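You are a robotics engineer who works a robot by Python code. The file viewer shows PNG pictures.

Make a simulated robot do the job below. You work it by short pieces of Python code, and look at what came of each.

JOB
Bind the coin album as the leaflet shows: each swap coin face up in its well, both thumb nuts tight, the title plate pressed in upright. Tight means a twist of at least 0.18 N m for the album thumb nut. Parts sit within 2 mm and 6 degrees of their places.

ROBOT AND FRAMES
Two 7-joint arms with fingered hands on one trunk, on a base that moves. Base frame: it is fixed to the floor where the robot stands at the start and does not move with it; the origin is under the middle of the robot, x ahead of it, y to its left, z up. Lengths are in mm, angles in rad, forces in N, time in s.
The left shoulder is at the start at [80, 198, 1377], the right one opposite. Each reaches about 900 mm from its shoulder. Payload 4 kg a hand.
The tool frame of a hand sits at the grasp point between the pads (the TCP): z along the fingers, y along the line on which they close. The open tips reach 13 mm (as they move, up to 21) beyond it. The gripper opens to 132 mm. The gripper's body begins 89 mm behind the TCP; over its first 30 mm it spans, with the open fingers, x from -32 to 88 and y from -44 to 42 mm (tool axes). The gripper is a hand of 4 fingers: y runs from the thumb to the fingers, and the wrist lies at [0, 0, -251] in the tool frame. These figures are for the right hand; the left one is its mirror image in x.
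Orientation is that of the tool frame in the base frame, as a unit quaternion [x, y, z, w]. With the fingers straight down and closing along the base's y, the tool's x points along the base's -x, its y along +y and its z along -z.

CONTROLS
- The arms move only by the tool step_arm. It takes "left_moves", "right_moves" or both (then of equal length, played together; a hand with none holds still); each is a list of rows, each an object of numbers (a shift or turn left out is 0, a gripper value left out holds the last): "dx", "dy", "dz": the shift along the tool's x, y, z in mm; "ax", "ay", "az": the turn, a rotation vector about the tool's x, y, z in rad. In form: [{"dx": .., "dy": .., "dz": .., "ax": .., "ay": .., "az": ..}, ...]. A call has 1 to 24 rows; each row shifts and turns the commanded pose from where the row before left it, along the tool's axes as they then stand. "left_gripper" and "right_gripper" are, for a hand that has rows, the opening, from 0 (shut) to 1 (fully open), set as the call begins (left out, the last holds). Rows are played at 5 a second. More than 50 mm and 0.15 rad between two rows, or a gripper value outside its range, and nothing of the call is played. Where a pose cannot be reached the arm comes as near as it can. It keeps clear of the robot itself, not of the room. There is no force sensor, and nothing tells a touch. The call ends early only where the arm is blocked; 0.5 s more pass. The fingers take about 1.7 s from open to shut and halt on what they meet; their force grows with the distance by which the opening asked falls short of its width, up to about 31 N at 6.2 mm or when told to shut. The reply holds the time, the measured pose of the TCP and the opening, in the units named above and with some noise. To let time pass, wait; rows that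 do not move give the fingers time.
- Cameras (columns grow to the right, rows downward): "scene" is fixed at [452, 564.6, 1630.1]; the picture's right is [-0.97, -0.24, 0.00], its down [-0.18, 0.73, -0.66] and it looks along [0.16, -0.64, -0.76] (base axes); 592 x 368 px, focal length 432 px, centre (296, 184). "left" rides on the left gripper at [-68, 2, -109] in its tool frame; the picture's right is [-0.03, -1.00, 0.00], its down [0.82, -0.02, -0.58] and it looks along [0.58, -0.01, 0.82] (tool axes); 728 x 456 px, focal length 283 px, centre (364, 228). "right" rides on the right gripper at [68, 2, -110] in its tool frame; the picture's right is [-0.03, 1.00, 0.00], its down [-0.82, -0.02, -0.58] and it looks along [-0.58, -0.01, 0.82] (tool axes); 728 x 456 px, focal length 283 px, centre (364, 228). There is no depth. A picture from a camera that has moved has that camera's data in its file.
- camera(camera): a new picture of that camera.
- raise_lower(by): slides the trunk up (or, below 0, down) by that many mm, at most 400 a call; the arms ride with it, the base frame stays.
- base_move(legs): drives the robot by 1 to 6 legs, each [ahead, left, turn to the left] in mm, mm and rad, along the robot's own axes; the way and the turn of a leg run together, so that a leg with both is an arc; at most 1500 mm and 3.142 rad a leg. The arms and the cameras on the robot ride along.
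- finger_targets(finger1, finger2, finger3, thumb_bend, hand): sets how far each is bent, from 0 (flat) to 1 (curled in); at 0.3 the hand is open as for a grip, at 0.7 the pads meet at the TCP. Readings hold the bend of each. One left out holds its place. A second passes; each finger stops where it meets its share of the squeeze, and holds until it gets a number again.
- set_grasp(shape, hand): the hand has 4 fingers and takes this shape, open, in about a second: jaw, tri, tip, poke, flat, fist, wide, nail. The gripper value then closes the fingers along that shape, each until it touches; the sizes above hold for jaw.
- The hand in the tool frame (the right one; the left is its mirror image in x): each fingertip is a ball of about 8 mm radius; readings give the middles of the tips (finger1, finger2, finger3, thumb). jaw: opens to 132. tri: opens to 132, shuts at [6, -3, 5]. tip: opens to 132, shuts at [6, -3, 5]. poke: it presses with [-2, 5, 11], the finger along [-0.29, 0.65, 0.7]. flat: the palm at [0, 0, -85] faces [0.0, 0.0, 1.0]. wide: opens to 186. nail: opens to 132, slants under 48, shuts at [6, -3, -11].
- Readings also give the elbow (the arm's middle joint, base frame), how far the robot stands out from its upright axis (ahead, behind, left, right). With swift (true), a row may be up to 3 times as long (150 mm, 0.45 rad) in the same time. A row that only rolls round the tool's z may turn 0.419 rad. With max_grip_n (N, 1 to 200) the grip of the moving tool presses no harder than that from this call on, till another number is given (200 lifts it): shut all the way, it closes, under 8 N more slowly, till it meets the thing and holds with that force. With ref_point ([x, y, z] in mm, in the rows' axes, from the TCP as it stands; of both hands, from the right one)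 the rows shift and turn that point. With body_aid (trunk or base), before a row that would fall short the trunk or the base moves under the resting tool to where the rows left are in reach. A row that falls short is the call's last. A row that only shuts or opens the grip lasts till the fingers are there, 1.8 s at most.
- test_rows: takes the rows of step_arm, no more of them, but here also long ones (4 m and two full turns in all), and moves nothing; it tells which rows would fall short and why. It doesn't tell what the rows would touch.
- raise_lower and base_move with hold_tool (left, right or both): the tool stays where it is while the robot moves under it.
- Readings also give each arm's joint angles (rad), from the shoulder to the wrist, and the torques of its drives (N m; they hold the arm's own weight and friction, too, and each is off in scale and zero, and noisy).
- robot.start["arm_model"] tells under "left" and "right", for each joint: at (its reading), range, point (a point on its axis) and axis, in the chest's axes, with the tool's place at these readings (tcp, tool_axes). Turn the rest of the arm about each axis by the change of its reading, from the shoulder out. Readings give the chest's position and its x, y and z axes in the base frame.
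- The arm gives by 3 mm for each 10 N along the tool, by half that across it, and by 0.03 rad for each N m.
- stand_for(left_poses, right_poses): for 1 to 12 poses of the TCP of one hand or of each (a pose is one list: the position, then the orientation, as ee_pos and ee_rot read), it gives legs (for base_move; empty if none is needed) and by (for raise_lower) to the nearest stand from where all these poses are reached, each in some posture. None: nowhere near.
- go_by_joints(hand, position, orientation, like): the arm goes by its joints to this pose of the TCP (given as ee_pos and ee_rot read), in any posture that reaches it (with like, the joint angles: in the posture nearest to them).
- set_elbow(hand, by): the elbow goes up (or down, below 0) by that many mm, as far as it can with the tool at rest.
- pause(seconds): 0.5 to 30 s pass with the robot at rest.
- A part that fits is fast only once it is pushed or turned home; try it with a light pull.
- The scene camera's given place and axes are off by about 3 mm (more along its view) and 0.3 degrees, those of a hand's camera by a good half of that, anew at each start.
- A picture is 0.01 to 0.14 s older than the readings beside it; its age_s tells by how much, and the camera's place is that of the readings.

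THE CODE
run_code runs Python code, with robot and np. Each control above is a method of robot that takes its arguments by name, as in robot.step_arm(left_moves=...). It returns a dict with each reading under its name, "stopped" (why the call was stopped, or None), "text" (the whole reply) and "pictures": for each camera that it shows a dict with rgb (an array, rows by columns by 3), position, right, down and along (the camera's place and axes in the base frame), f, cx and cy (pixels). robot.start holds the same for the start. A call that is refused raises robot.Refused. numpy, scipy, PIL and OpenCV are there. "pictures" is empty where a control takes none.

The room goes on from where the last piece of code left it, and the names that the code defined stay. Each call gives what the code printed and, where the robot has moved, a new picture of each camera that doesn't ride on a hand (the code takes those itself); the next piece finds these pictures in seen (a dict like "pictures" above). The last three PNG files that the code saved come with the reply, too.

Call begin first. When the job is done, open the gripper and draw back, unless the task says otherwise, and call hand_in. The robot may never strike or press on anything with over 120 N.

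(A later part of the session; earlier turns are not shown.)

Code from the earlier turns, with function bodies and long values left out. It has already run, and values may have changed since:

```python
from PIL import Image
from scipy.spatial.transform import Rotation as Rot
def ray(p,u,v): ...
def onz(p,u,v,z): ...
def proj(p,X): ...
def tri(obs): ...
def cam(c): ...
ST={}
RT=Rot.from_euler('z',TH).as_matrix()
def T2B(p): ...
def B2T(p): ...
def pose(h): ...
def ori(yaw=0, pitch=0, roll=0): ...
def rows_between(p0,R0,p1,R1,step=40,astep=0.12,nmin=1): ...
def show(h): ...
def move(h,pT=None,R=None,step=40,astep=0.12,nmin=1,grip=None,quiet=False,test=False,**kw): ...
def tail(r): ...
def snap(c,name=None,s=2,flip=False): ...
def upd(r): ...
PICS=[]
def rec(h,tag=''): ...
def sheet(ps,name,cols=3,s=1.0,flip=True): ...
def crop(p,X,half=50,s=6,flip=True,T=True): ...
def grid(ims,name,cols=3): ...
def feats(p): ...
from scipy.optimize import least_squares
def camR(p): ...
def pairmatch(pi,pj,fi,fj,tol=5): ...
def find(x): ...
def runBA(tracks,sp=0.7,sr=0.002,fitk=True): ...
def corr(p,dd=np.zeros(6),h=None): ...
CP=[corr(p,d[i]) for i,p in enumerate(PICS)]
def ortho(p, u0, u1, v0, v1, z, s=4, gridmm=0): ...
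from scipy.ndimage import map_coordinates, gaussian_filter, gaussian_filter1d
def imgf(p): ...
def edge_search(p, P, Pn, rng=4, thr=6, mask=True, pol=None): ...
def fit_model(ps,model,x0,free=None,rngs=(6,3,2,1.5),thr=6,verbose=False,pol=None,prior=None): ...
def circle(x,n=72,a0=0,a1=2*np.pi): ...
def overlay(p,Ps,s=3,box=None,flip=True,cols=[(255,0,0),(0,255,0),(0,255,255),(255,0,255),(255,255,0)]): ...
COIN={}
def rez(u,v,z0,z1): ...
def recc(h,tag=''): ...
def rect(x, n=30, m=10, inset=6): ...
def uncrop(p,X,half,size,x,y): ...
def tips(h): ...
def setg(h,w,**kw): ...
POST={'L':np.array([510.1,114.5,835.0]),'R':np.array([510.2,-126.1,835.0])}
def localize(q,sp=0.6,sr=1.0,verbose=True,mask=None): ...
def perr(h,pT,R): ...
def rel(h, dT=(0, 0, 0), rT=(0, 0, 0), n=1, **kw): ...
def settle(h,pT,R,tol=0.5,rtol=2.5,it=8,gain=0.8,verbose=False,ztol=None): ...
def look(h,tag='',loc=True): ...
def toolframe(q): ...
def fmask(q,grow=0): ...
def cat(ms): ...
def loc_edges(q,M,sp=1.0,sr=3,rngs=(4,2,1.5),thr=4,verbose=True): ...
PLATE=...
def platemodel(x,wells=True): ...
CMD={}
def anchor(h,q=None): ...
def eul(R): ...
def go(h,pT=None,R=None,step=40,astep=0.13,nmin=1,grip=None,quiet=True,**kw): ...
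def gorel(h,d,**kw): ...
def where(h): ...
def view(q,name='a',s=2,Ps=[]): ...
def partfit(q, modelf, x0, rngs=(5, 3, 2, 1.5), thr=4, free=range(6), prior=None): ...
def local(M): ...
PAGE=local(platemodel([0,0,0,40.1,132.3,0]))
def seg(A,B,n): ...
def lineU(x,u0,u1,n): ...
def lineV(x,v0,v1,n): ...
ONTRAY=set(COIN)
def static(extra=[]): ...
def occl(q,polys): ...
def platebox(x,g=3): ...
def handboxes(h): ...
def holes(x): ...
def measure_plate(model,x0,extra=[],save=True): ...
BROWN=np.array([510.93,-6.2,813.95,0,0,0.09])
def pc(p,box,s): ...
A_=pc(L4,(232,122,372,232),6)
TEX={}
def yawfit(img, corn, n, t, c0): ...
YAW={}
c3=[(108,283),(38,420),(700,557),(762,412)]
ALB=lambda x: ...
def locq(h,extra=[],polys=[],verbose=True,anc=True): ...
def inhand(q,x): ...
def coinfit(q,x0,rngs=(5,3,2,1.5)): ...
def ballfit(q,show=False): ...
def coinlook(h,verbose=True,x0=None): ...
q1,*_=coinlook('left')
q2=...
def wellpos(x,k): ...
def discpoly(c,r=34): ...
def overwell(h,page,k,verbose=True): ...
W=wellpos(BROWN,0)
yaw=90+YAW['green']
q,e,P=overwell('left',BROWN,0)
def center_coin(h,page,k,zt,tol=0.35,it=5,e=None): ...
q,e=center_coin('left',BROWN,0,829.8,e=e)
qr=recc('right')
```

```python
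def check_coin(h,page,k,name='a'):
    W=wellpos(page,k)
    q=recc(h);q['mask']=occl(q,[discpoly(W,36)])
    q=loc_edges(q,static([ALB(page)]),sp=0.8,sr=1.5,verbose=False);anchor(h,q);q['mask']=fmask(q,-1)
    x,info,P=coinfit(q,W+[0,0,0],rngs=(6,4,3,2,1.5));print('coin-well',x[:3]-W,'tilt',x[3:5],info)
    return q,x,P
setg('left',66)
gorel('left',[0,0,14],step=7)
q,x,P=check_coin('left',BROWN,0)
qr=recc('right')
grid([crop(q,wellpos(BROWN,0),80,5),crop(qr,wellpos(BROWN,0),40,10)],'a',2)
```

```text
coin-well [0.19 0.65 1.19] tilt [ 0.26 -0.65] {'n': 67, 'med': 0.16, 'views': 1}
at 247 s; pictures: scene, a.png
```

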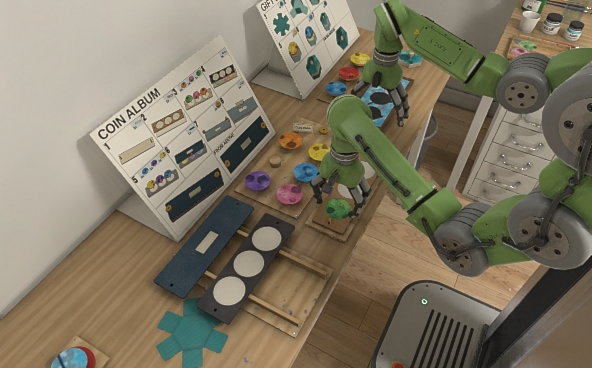

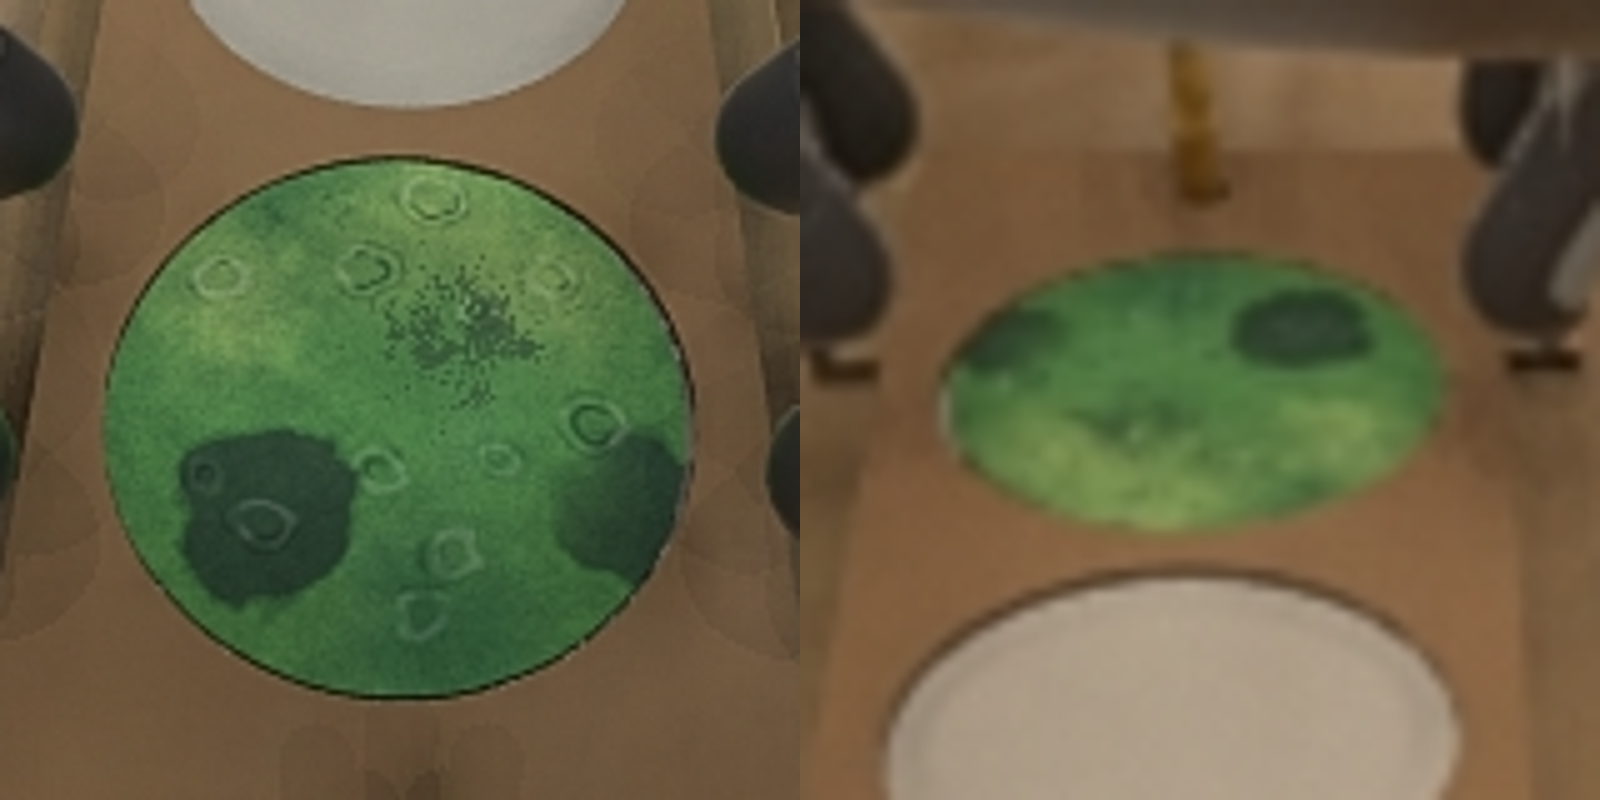

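```python
def texfit(qs,n,x0,rmax=29.5):
    Tm=gaussian_filter(TEX[n].astype(float).mean(2),1.6)
    g=np.array([(a,b) for a in np.arange(-30,30.1,0.6) for b in np.arange(-30,30.1,0.6) if a*a+b*b<rmax**2])  # u,v
    t=map_coordinates(Tm,[139.5-g[:,0]*4,139.5-g[:,1]*4],order=1);G=np.c_[g,np.zeros(len(g))]
    def pts(x): return (G@Rot.from_euler('zyx',[x[5],x[4],x[3]],degrees=True).as_matrix().T+x[:3])@RT.T
    x=np.array(x0,float)
    for blur in (2.5,1.2,0.6):
        tb=map_coordinates(gaussian_filter(TEX[n].astype(float).mean(2),blur*2),[139.5-g[:,0]*4,139.5-g[:,1]*4],order=1)
        Is=[gaussian_filter(q['rgb'].astype(float).mean(2),blur) for q in qs];sel=[]
        for q in qs:
            uv=proj(q,pts(x)).astype(int);ok=(uv[:,0]>2)&(uv[:,0]<725)&(uv[:,1]>2)&(uv[:,1]<453)
            ok[ok]=q['mask'][uv[ok,1],uv[ok,0]]>0;sel.append(ok)
        def fun(x):
            P=pts(x);rs=[]
            for q,I,ok in zip(qs,Is,sel):
                uv=proj(q,P[ok])-0.5;a=map_coordinates(I,[uv[:,1],uv[:,0]],order=1);gg=g[ok]/30
                B=np.c_[np.ones(ok.sum()),gg,gg**2,gg[:,0]*gg[:,1]];B=np.c_[B,B*tb[ok][:,None]/100]
                rs.append(a-B@np.linalg.lstsq(B,a,rcond=None)[0])
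            return np.concatenate(rs)
        s=least_squares(fun,x,diff_step=None,x_scale=1,loss='soft_l1',f_scale=3,jac='3-point',max_nfev=30);x=s.x
    return x,round(float(np.sqrt(np.mean(s.fun**2))),2)
def albview(h,page,polys=[]):
    q=recc(h);q['mask']=occl(q,polys)
    q=loc_edges(q,static([ALB(page)]),sp=0.8,sr=1.5,verbose=False);anchor(h,q);q['mask']=fmask(q,0);return q
W=wellpos(BROWN,0)
qa=q;print(texfit([qa],'green',[*W,0,0,0])[0]-[*W,0,0,0])
go('left',[W[0],W[1],862],ori(90));setg('left',110)
go('left',[W[0]-10,W[1],852],ori(180));qb=albview('left',BROWN,[discpoly(W,36)])
print(texfit([qb],'green',[*W,0,0,0])[0]-[*W,0,0,0])
go('left',[W[0],W[1]-30,862],ori(260));qc=albview('left',BROWN,[discpoly(W,36)])
print(texfit([qc],'green',[*W,0,0,0])[0]-[*W,0,0,0])
x,rms=texfit([qa,qb,qc],'green',[*W,0,0,0]);print(x-[*W,0,0,0],rms)
grid([crop(qb,W,80,5),crop(qc,W,80,5)],'a',2)
```

```text
[ 0.19 -0.35 -0.22 -0.02 -0.01  0.73]
[ 0.03  0.1   0.02 -0.05  0.1   0.48]
[ 0.22  0.43 -0.58  0.02 -0.2   0.62]
[ 0.12 -0.04  0.15 -0.01  0.22  0.7 ] 3.55
at 256 s; pictures: scene, a.png
```

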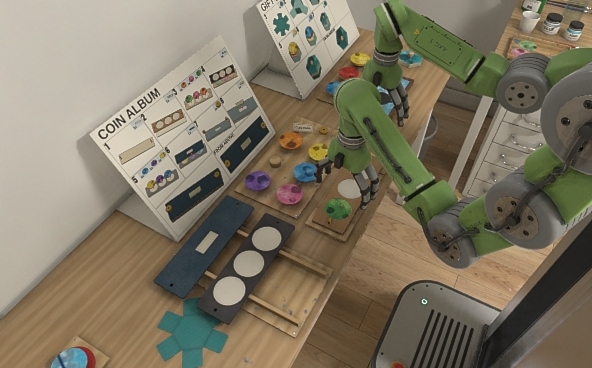

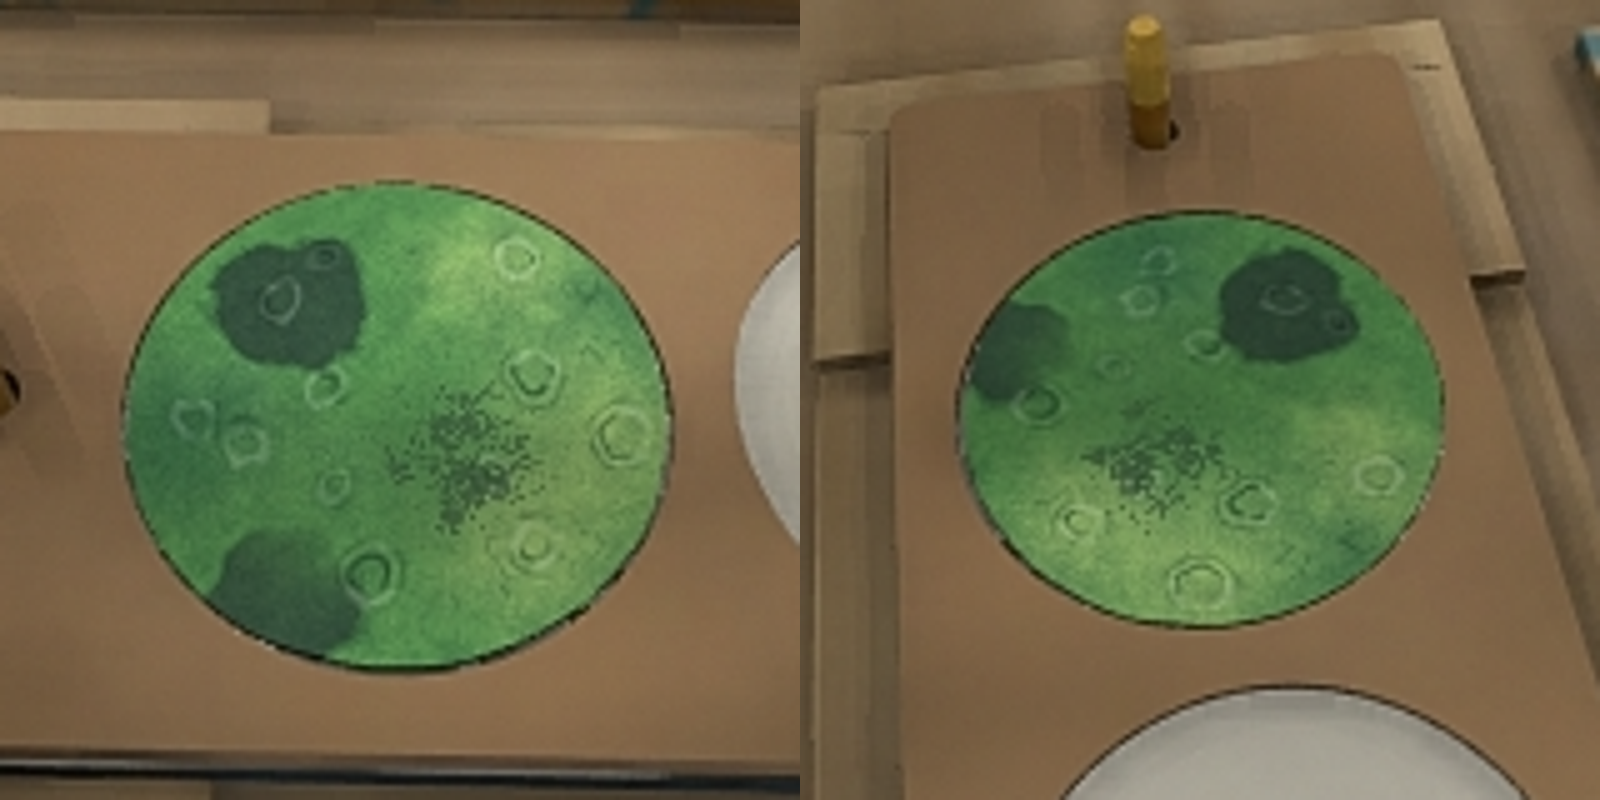

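```python
def pick_coin(h,n,yaw,zt=4.0,extra=[]):
    c=COIN[n]
    p=B2T(CMD[h][0])
    if p[2]<858: go(h,[p[0],p[1],860],step=12)
    go(h,[c[0],c[1],860],ori(yaw),grip=65,max_grip_n=2)
    go(h,[c[0],c[1],842],ori(yaw),step=9)
    q=locq(h,extra,verbose=False)
    go(h,[c[0],c[1],823.7+zt],ori(yaw),step=5)
    for i in range(4):
        q,x,cc,nrm,P=coinlook(h)
        e=np.array([cc[0],cc[1],cc[2]-zt])
        if np.abs(e[:2]).max()<0.8 and abs(e[2])<0.4: break
        gorel(h,B2T(CMD[h][1].apply(e*0.9)))
    else: raise RuntimeError('not centred')
    setg(h,0,max_grip_n=2)
    coinlook(h)
    gorel(h,[0,0,4],step=2)
    q,x,cc,nrm,P=coinlook(h)
    if abs(cc[2]-zt)>1.2 or np.degrees(np.abs(nrm[:2]).max())>2.5: view(q,'a');raise RuntimeError('slip')
    ONTRAY.discard(n)
    gorel(h,[0,0,28],step=8)
def bring_coin(h,page,k,yaw):
    W=wellpos(page,k)
    go(h,[W[0],W[1],860],ori(yaw),step=20,astep=0.1)
    go(h,[W[0],W[1],page[2]+24],ori(yaw),step=8)
    q,e,P=overwell(h,page,k,False)
    if abs(e[2]-20)>3: view(q,'a');raise RuntimeError('odd')
    return center_coin(h,page,k,page[2]+16.1,e=e)
go('left',[570,70,862],ori(170))
pick_coin('left','pink',125,extra=[ALB(BROWN)])
q,e=bring_coin('left',BROWN,1,125+YAW['pink'])
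view(q,'a',1.5)
```

```text
coin in hand [ 0.75 -0.31  4.14] tilt x,y [0.88 0.32] {'n': 77, 'med': 0.17, 'views': 1} w 65.0 t 263.2
coin in hand [0.38 0.02 3.16] tilt x,y [1.3  0.35] {'n': 58, 'med': 0.14, 'views': 1} w 49.5 t 264.7
coin in hand [0.48 0.01 3.33] tilt x,y [1.45 0.32] {'n': 58, 'med': 0.16, 'views': 1} w 49.5 t 265.9
coin in hand [0.5  0.02 2.93] [1.14 0.54] 0.16 coin-well [-0.9  -0.18 20.67] tool (array([510.3 ,  -5.99, 837.55]), array([58.23,  0.06,  0.44]))
coin in hand [0.57 0.08 2.85] [1.   0.19] 0.14 coin-well [-1.04  0.34 12.78] tool (array([510.26,  -5.45, 829.58]), array([58.22,  0.06,  0.44]))
coin in hand [0.51 0.04 2.72] [0.9  0.57] 0.15 coin-well [ 0.36 -0.45 13.49] tool (array([511.59,  -6.26, 830.17]), array([58.25,  0.06,  0.42]))
coin in hand [0.51 0.05 2.7 ] [0.84 0.58] 0.14 coin-well [ 0.36 -0.46 13.5 ] tool (array([511.6 ,  -6.27, 830.16]), array([58.24,  0.07,  0.42]))
coin in hand [0.52 0.08 2.79] [1.04 0.26] 0.14 coin-well [-0.19  0.72 13.25] tool (array([511.08,  -5.1 , 829.99]), array([58.23,  0.03,  0.42]))
coin in hand [0.49 0.07 2.81] [1.11 0.42] 0.14 coin-well [ 0.16  0.2  14.06] tool (array([511.41,  -5.64, 830.82]), array([58.21,  0.05,  0.49]))
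at 277 s; pictures: scene, a.png
```

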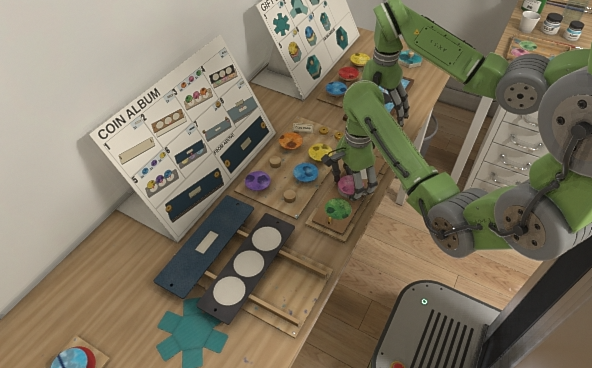

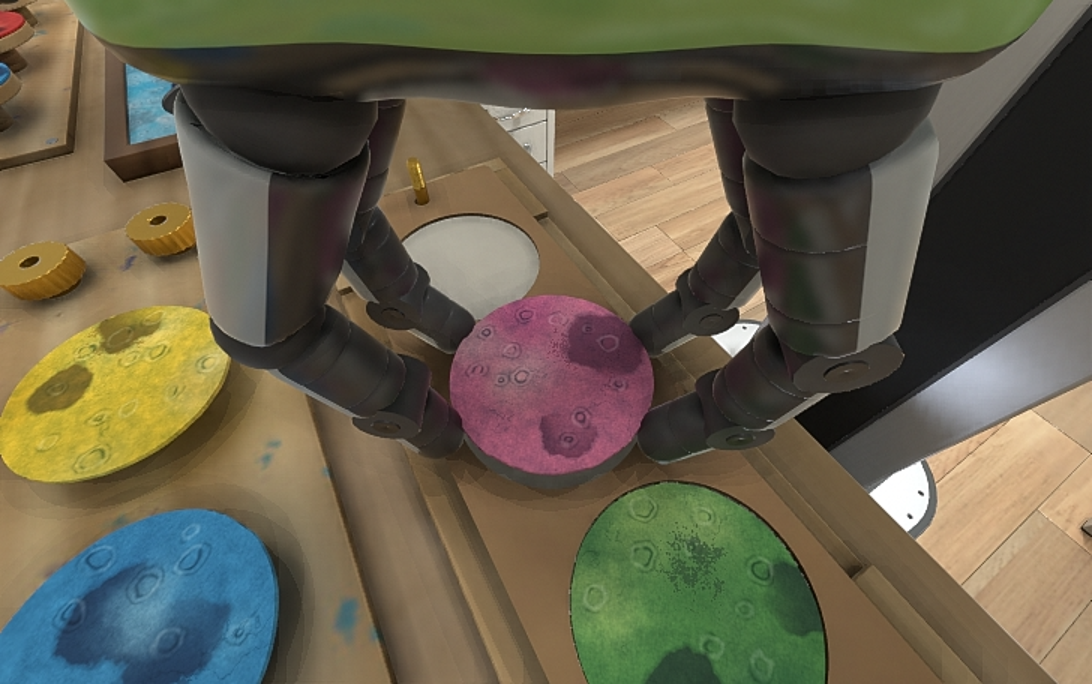

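```python
W=wellpos(BROWN,1);q['mask']=fmask(q,0)
x,rms=texfit([q],'pink',[W[0],W[1],W[2]+13.5,0,0,YAW['pink']]);print(x-[*W,0,0,YAW['pink']],rms)
def release_coin(h,n,page,k):
    W=wellpos(page,k)
    setg(h,66);gorel(h,[0,0,14],step=7)
    q=albview(h,page,[discpoly(W,36)])
    x,rms=texfit([q],n,[*W,0,0,YAW[n]]);print(n,'after release',x-[*W,0,0,YAW[n]],rms)
    crop(q,W,90,4).save('a.png');return q,x
if np.hypot(*(x[:2]-W[:2]))<0.6: q,x=release_coin('left','pink',BROWN,1)
```

```text
[ 0.15  0.06 14.27  0.1   1.23  0.  ] 3.25
pink after release [ 0.32 -0.   -0.32 -0.11  0.06  0.11] 3.5
at 279 s; pictures: scene, a.png
```

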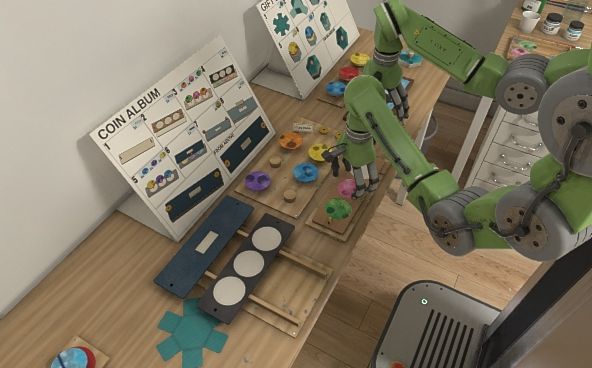

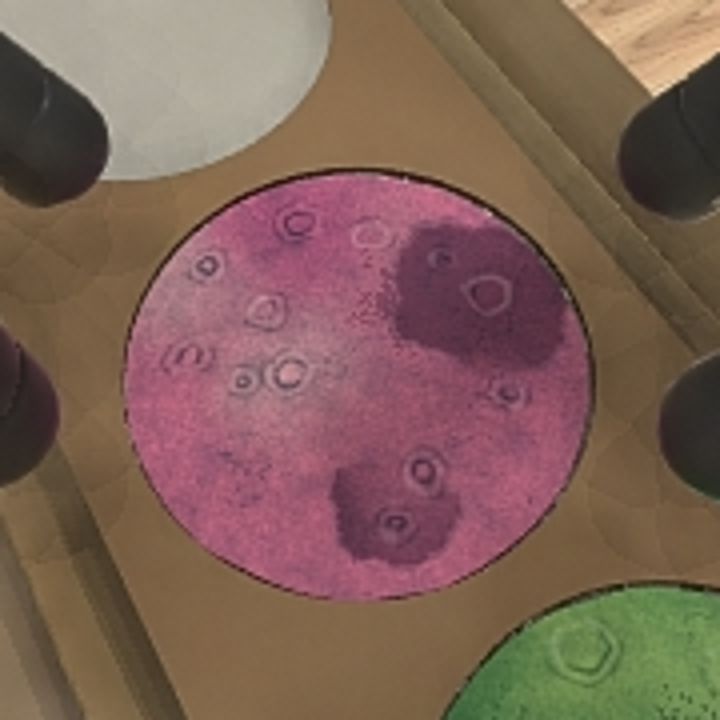

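```python
def unc(i,x,y):
    _,u,v=uncrop(PICS[i],[715,-160,815],60,600,x,y);return (CP[i],u,v)
n0=14
obs={n0+1:[(140,88),(283,377),(196,465),(77,172)],n0+7:[(520,100),(170,268),(102,218),(425,75)],n0+8:[(257,62),(243,360),(142,405),(167,122)],8:[(150,332),(387,280),(403,358),(178,423)]}
TC=[]
for k in range(4):
    X_,res=tri([unc(i,*obs[i][k]) for i in obs]);TC.append(B2T(X_));print(TC[-1],np.abs(res).max())
TC=np.array(TC);ex=(TC[1]+TC[2]-TC[0]-TC[3])/2;ey=(TC[0]+TC[1]-TC[2]-TC[3])/2;print(np.linalg.norm(ex),np.linalg.norm(ey),ex,ey,TC.mean(0))
Xp,res=tri([unc(n0+1,254,165),unc(n0+7,459,243),unc(n0+8,325,170),unc(n0+9,152,257),unc(10,262,198)]);print('pedestal top',B2T(Xp),np.abs(res).max())
go('left',[520,40,880],ori(80));go('left',[560,200,900],ori(90),grip=120)
anchor('right');go('right',[600,-150,890],ori(67))
p0,R0=CMD['right'];print(robot.test_rows(right_moves=rows_between(p0,R0,T2B([720,-75,860]),ori(67))+[dict(dz=33)])['text'])
```

```text
[ 746.83 -136.47  826.23] 0.7
[ 695.95 -158.06  826.06] 2.6
[ 690.26 -145.4   811.6 ] 0.6
[ 741.78 -123.95  809.42] 0.6
55.54890439606074 20.77989836240498 [-51.2  -21.52   1.  ] [  5.37 -12.59  15.64] [ 718.71 -140.97  818.33]
pedestal top [ 735.4  -154.04  821.86] 0.5
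every row is in reach
right fingertips at the last pose, as now bent (base frame): [[605.0, -231.0, 823.0], [628.0, -203.0, 823.0], [744.0, -294.0, 824.0], [722.0, -323.0, 824.0]]
at 284 s; pictures: scene
```

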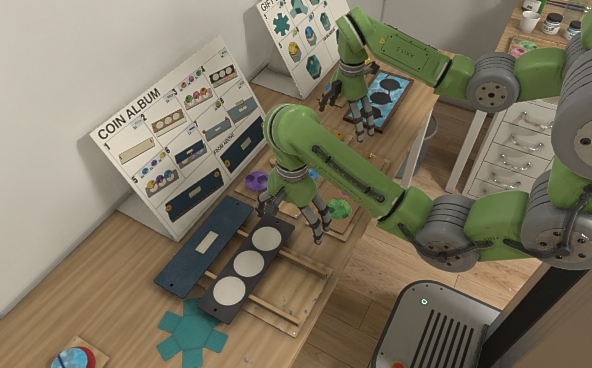

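```python
pick_coin('right','orange',67,extra=[ALB(BROWN)])
go('right',[600,-90,862],ori(0),step=20,astep=0.1)
q,e=bring_coin('right',BROWN,2,67+YAW['orange'])
W=wellpos(BROWN,2);q['mask']=fmask(q,0)
x,rms=texfit([q],'orange',[W[0],W[1],W[2]+12.5,0,0,YAW['orange']]);print(x-[*W,0,0,YAW['orange']],rms)
view(q,'a',1.5)
```

```text
coin in hand [-0.54 -0.41  4.34] tilt x,y [-0.83 -0.71] {'n': 75, 'med': 0.13, 'views': 1} w 64.8 t 288.6
coin in hand [-0.03 -0.03  3.94] tilt x,y [-1.14 -0.56] {'n': 57, 'med': 0.14, 'views': 1} w 51.2 t 290.3
coin in hand [-0.05 -0.08  4.03] tilt x,y [-1.24 -0.45] {'n': 56, 'med': 0.13, 'views': 1} w 51.2 t 291.5
coin in hand [-0.04 -0.18  4.13] [-1.45 -0.08] 0.12 coin-well [-1.15  0.42 20.31] tool (array([510.05, -77.75, 838.39]), array([-67.16,  -0.17,  -0.27]))
coin in hand [-0.16 -0.11  4.16] [-1.32 -0.22] 0.13 coin-well [-0.51 -0.2  12.06] tool (array([510.58, -78.29, 830.17]), array([-67.11,  -0.19,  -0.26]))
coin in hand [-0.14 -0.12  4.08] [-1.21 -0.2 ] 0.14 coin-well [ 0.3   0.09 11.53] tool (array([511.41, -78.01, 829.57]), array([-67.16,  -0.11,  -0.29]))
[ 0.48 -0.26 11.55 -0.29 -0.29  1.12] 3.75
at 302 s; pictures: scene, a.png
```

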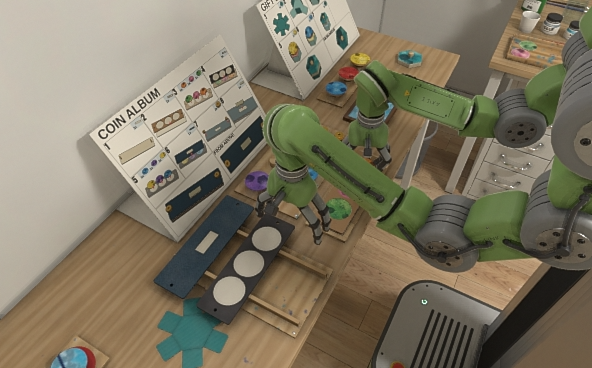

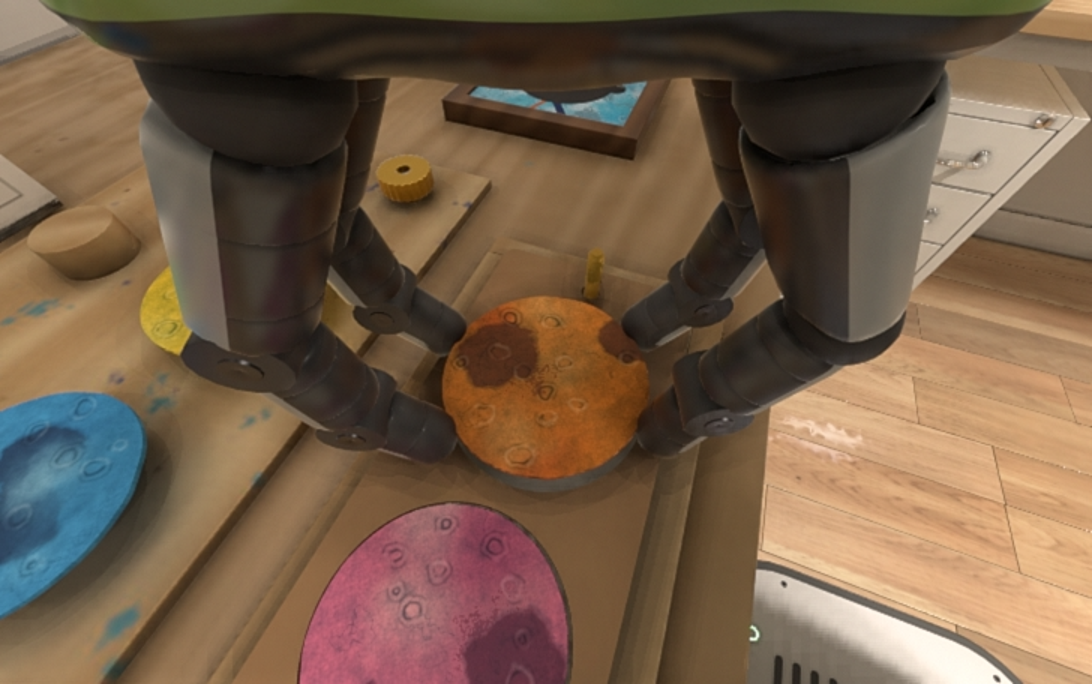

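```python
def trim_release(h,n,page,k,q,tol=0.4):
    W=wellpos(page,k)
    for i in range(6):
        q['mask']=fmask(q,0)
        x,rms=texfit([q],n,[W[0],W[1],W[2]+12.5,0,0,YAW[n]]);e=x[:3]-W;print('tex',e,x[3:5],x[5]-YAW[n],rms)
        if np.hypot(*e[:2])<tol: return release_coin(h,n,page,k)
        gorel(h,[-e[0]*0.8,-e[1]*0.8,page[2]+16.1-B2T(CMD[h][0])[2]])
        q,e,P=overwell(h,page,k,False)
    print('not released');return q,None
q,x=trim_release('right','orange',BROWN,2,q)
```

```text
tex [ 0.48 -0.26 11.55] [-0.29 -0.29] 1.122741212978525 3.75
coin in hand [-0.14 -0.12  4.09] [-1.28 -0.22] 0.13 coin-well [ 0.68  1.27 11.99] tool (array([511.79, -76.84, 830.03]), array([-67.19,  -0.16,  -0.31]))
tex [ 0.86  0.89 12.  ] [-0.3  -0.19] 1.0822732217438045 4.11
coin in hand [-0.13 -0.13  4.06] [-1.22 -0.21] 0.13 coin-well [-0.29  0.22 11.69] tool (array([510.83, -77.89, 829.7 ]), array([-67.16,  -0.11,  -0.34]))
tex [-0.06 -0.21 11.57] [-0.46 -0.25] 1.0994793044340554 4.07
orange after release [ 0.03 -0.18 -0.51  0.33 -0.06  1.72] 3.4
at 307 s; pictures: scene, a.png
```

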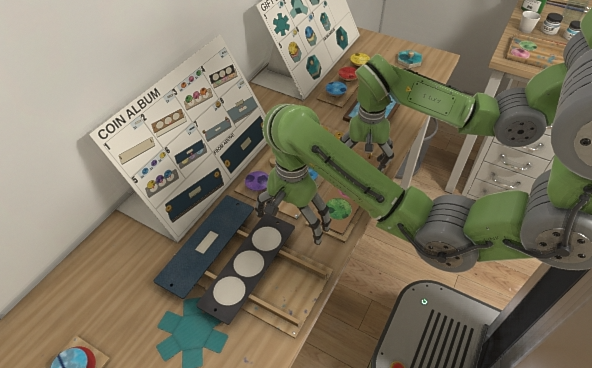

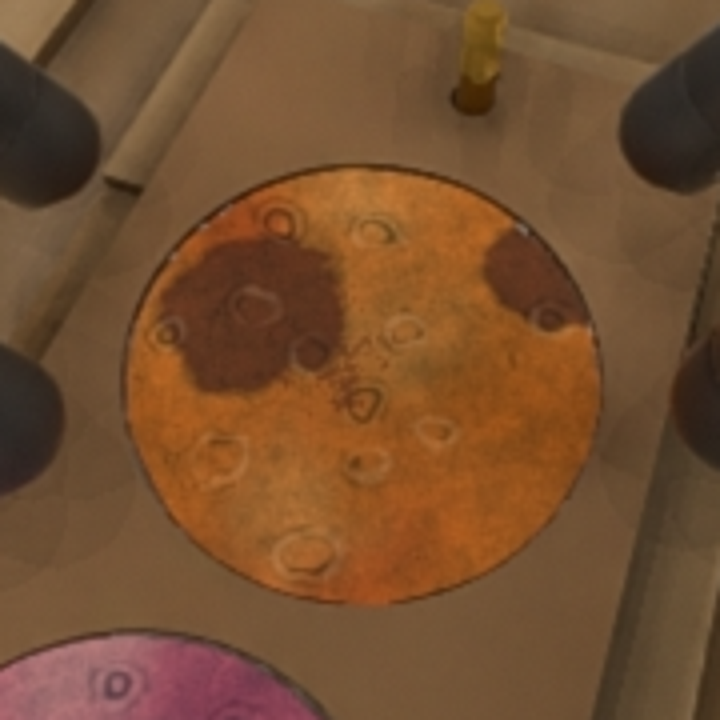

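```python
def postmodel(q,x,z0=826,z1=833,r=2.95):
    o=B2T(q['position']);d=np.array([x[0]-o[0],x[1]-o[1]]);d/=np.linalg.norm(d);n=np.array([-d[1],d[0]])*r
    return cat([seg([x[0]+s*n[0],x[1]+s*n[1],z0],[x[0]+s*n[0],x[1]+s*n[1],z1],8) for s in (1,-1)])
def postfit(qs,x0,z0=826,z1=833):
    x=np.array([x0[0],x0[1],2.95])
    for rng in (3,2,1.5):
        obs=[]
        for q in qs:
            M=postmodel(q,x,z0,z1,x[2]);i,uv,n=edge_search(q,M[0],M[1],rng,4)
            if len(i)>=8: obs.append((q,i,uv,n))
        f=lambda x:np.concatenate([((proj(q,postmodel(q,x,z0,z1,x[2])[0][i])-uv)*n).sum(1) for q,i,uv,n in obs])
        s=least_squares(f,x,loss='cauchy',f_scale=0.4);x=s.x
    return x,len(obs),round(float(np.median(np.abs(s.fun))),2)
print('before',postfit(CP[:29],POST['L']),postfit(CP[:29],POST['R']))
gorel('right',[0,0,20]);go('right',[530,-100,872],ori(0),grip=132);qs=[albview('right',BROWN)]
go('right',[525,-185,875],ori(90));qs.append(albview('right',BROWN))
go('left',[510,60,872],ori(90),grip=132);qs.append(albview('left',BROWN))
go('left',[505,20,880],ori(180));qs.append(albview('left',BROWN));view(qs[-1],'a',2)
go('left',[510,50,872],ori(260));qs.append(albview('left',BROWN))
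print('now',postfit(qs,POST['L']),postfit(qs,POST['R']))
x,info,P=partfit(qs,PAGE,BROWN);print(x,info)
for k,n in enumerate(('green','pink','orange')):
    W=wellpos(BROWN,k);use=[q for q in qs if np.linalg.norm(B2T(q['position'])-W)<215]
    x,rms=texfit(use,n,[*W,0,0,YAW[n]]);print(n,len(use),x-[*W,0,0,YAW[n]],rms)
```

```text
before (array([510.01, 114.31,   2.92]), 16, 0.19) (array([ 510.38, -125.96,    2.89]), 14, 0.23)
now (array([510.09, 114.73,   2.88]), 2, 0.05) (array([ 510.59, -125.95,    2.9 ]), 3, 0.21)
[510.9   -6.2  814.15   0.05  -0.07   0.1 ] {'n': 792, 'med': 0.27, 'views': 5}
green 3 [ 0.12 -0.06 -0.08  0.09  0.16  0.74] 2.58
pink 3 [ 0.44  0.14 -0.32 -0.06  0.13  0.28] 2.88
orange 2 [ 0.37  0.22 -0.91  0.37 -0.03  1.76] 2.7
at 322 s; pictures: scene, a.png
```

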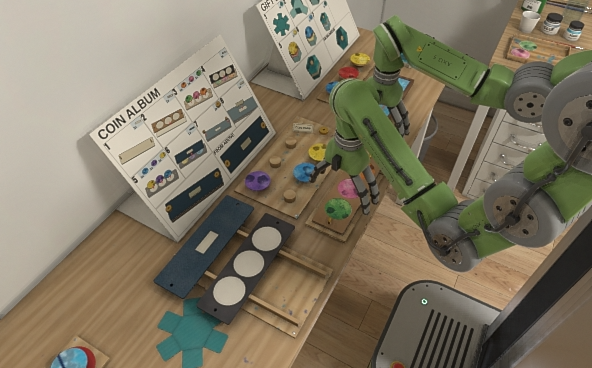

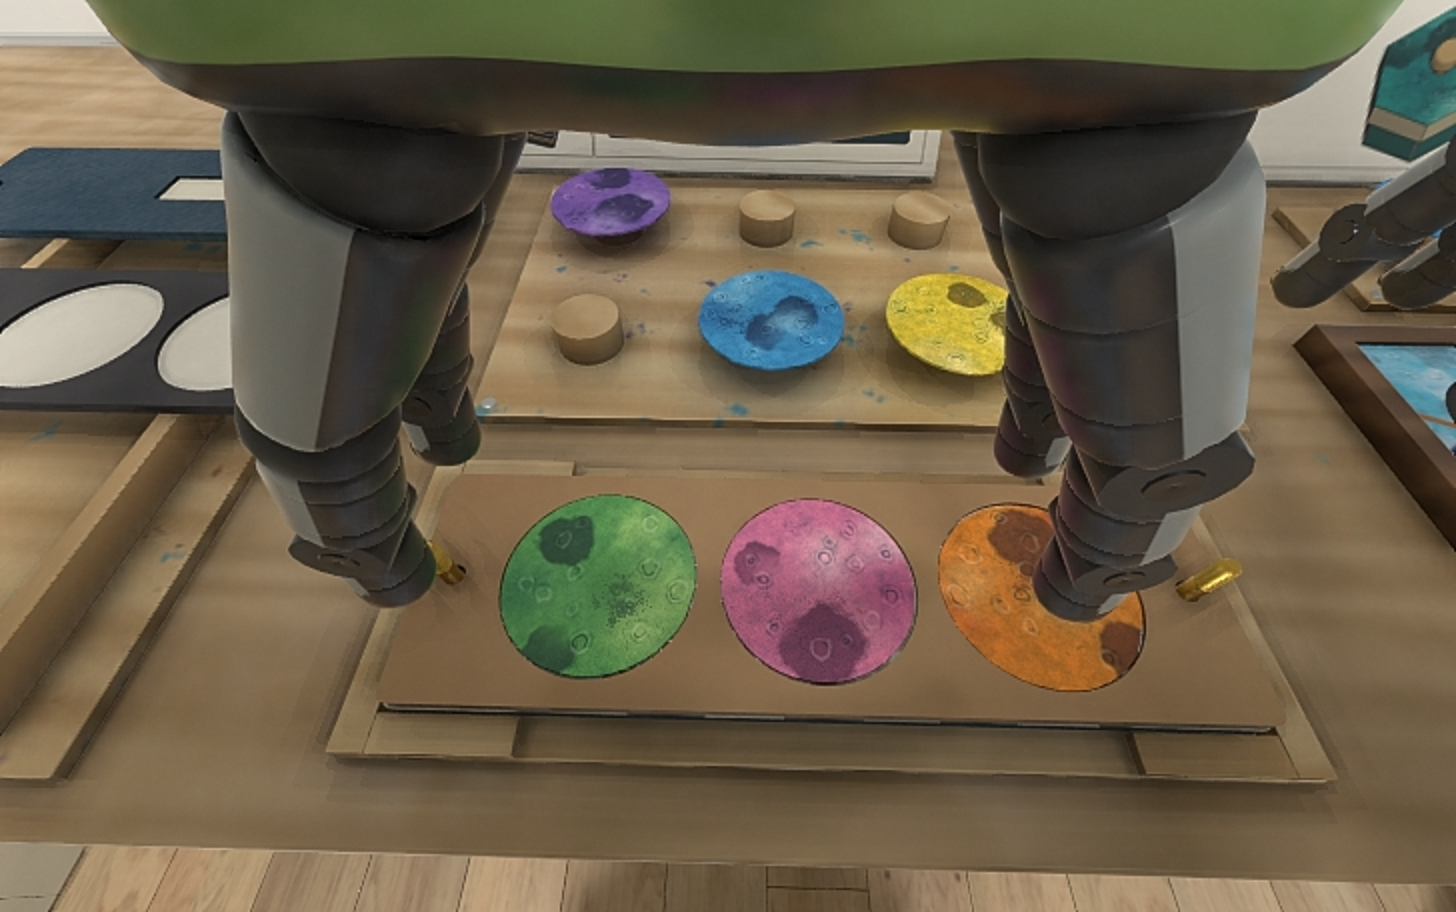

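```python
POST={'L':np.array([510.1,114.5,835.0]),'R':np.array([510.5,-126.0,835.0])}
def pick_plate(n,model,refs):
    c=PLATE[n]
    go('left',[c[0],c[1],868],ori(270.13),grip=94)
    go('left',[c[0],c[1],846],ori(270.13),step=10)
    q=loc_edges(recc('left'),refs);anchor('left',q);print(where('left'))
    go('left',[c[0],c[1],829.7],ori(270.13),step=5)
    for i in range(3):
        q=loc_edges(recc('left'),refs);anchor('left',q);print(where('left'))
        e=B2T(CMD['left'][0])-[c[0],c[1],829.7]
        if np.abs(e).max()<0.8: break
        gorel('left',-e*0.8)
    setg('left',0,max_grip_n=14);print(ST['left_gripper_width'],tips('left').tolist())
    gorel('left',[0,0,12],step=4)
    q2=recc('left');q2['mask']=fmask(q2)
    x,info,P=partfit(q2,model,[c[0],c[1],839.5,0,0,0]);print(x,info,inhand(q2,x)[0],ST['left_gripper_width'])
    view(q2,'a',1.5,[P]);return x
gorel('left',[0,0,10])
x=pick_plate('dark',PAGE,cat([platemodel(PLATE['dark']),platemodel(PLATE['blue'],False)]))
```

```text
loce left 191 med 0.23 dT [1.24 0.2  1.34] [ 0.38 -0.88  0.94]
(array([610.48, 298.4 , 845.15]), array([-89.84,  -0.11,  -0.08]))
loce left 186 med 0.21 dT [ 0.42 -0.55  0.01] [1.45 1.7  1.49]
(array([610.56, 301.13, 830.24]), array([-89.85,   0.15,   0.11]))
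loce left 186 med 0.21 dT [0.01 0.28 0.2 ] [0.51 0.72 2.75]
(array([608.85, 299.92, 829.33]), array([-89.85,   0.21,   0.12]))
loce left 189 med 0.19 dT [-0.45  0.23  0.05] [1.01 0.13 1.1 ]
(array([609.74, 299.08, 830.36]), array([-89.84,   0.16,   0.09]))
74.4 [[-17.6, 44.5, 4.5], [18.6, 43.7, 5.6], [17.6, -45.7, 4.9], [-17.9, -46.0, 5.2]]
[608.93 300.4  839.83  -0.05   0.03  -0.14] {'n': 162, 'med': 0.22, 'views': 1} [ 0.81 -1.11  2.93] 74.5
at 334 s; pictures: scene, a.png
```

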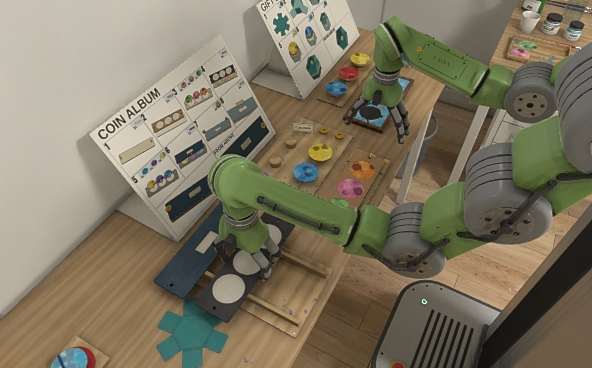

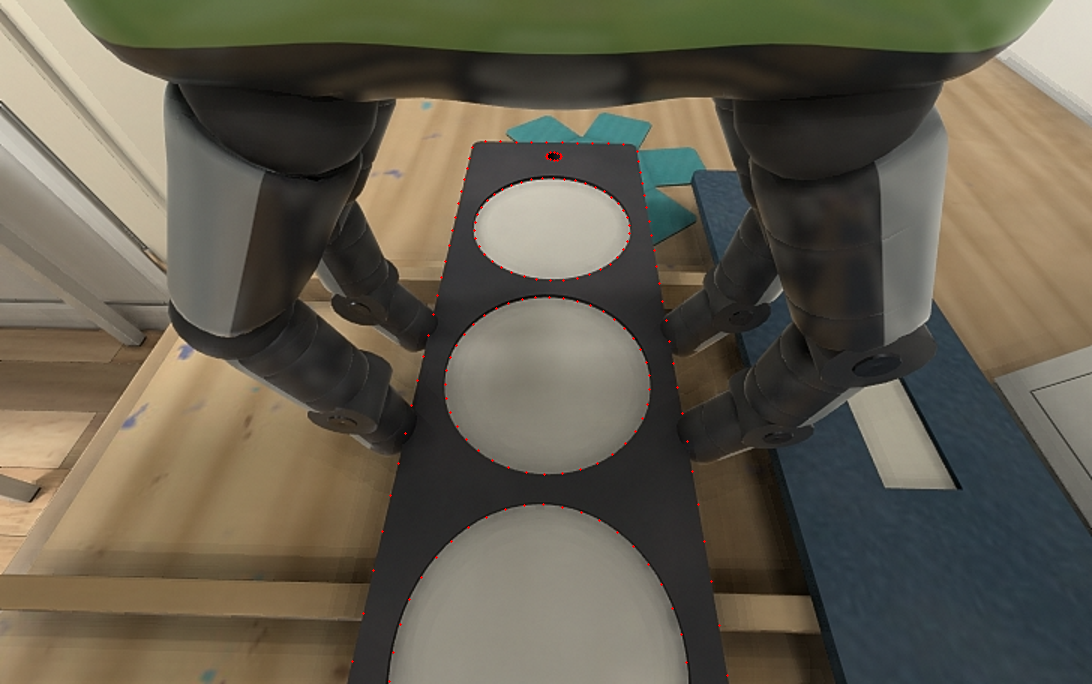

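```python
for n in ('green','orange','pink'):
    x_,info=fit_model(qs,lambda x:circle(x,36),[COIN[n][0]-(1.5 if n=='green' else 0),COIN[n][1],821.9,14.3],rngs=(4,3,2,1.5),thr=3);print(n,x_,info)
gorel('left',[0,0,22],step=10)
go('left',[511.3,-6.5,863],ori(270.15),step=25)
RACK=[platemodel(PLATE['blue'],False)]
x,qs2=measure_plate(PAGE,[510.3,-5.8,860,0,0,0.1],RACK)
```

```text
green [720.18   7.58 822.06  14.68] {'n': 72, 'med': 0.23, 'views': 4}
orange [720.75 -74.78 821.95  14.92] {'n': 58, 'med': 0.15, 'views': 2}
pink [629.79  89.5  822.21  14.75] {'n': 72, 'med': 0.12, 'views': 2}
loce left 45 med 0.25 dT [-0.39 -0.47  0.54] [-0.77 -0.08 -0.02]
loce right 107 med 0.17 dT [-0.06  0.61 -0.45] [-0.99  0.65  1.13]
left [510.31  -5.25 860.33   0.1   -0.05  -0.15] {'n': 163, 'med': 0.21, 'views': 1} holes-posts [ 0.53  0.54 25.54] [-0.51  0.45 25.12]
right [510.06  -4.6  860.65   0.35  -0.14  -0.11] {'n': 99, 'med': 0.23, 'views': 1} holes-posts [ 0.19  1.2  26.38] [-0.67  1.1  24.92]
both [510.26  -5.27 860.47   0.01  -0.2   -0.16] {'n': 263, 'med': 0.23, 'views': 2} holes-posts [ 0.51  0.53 25.49] [-0.58  0.43 25.45]
at 340 s; pictures: scene, a.png, b.png
```

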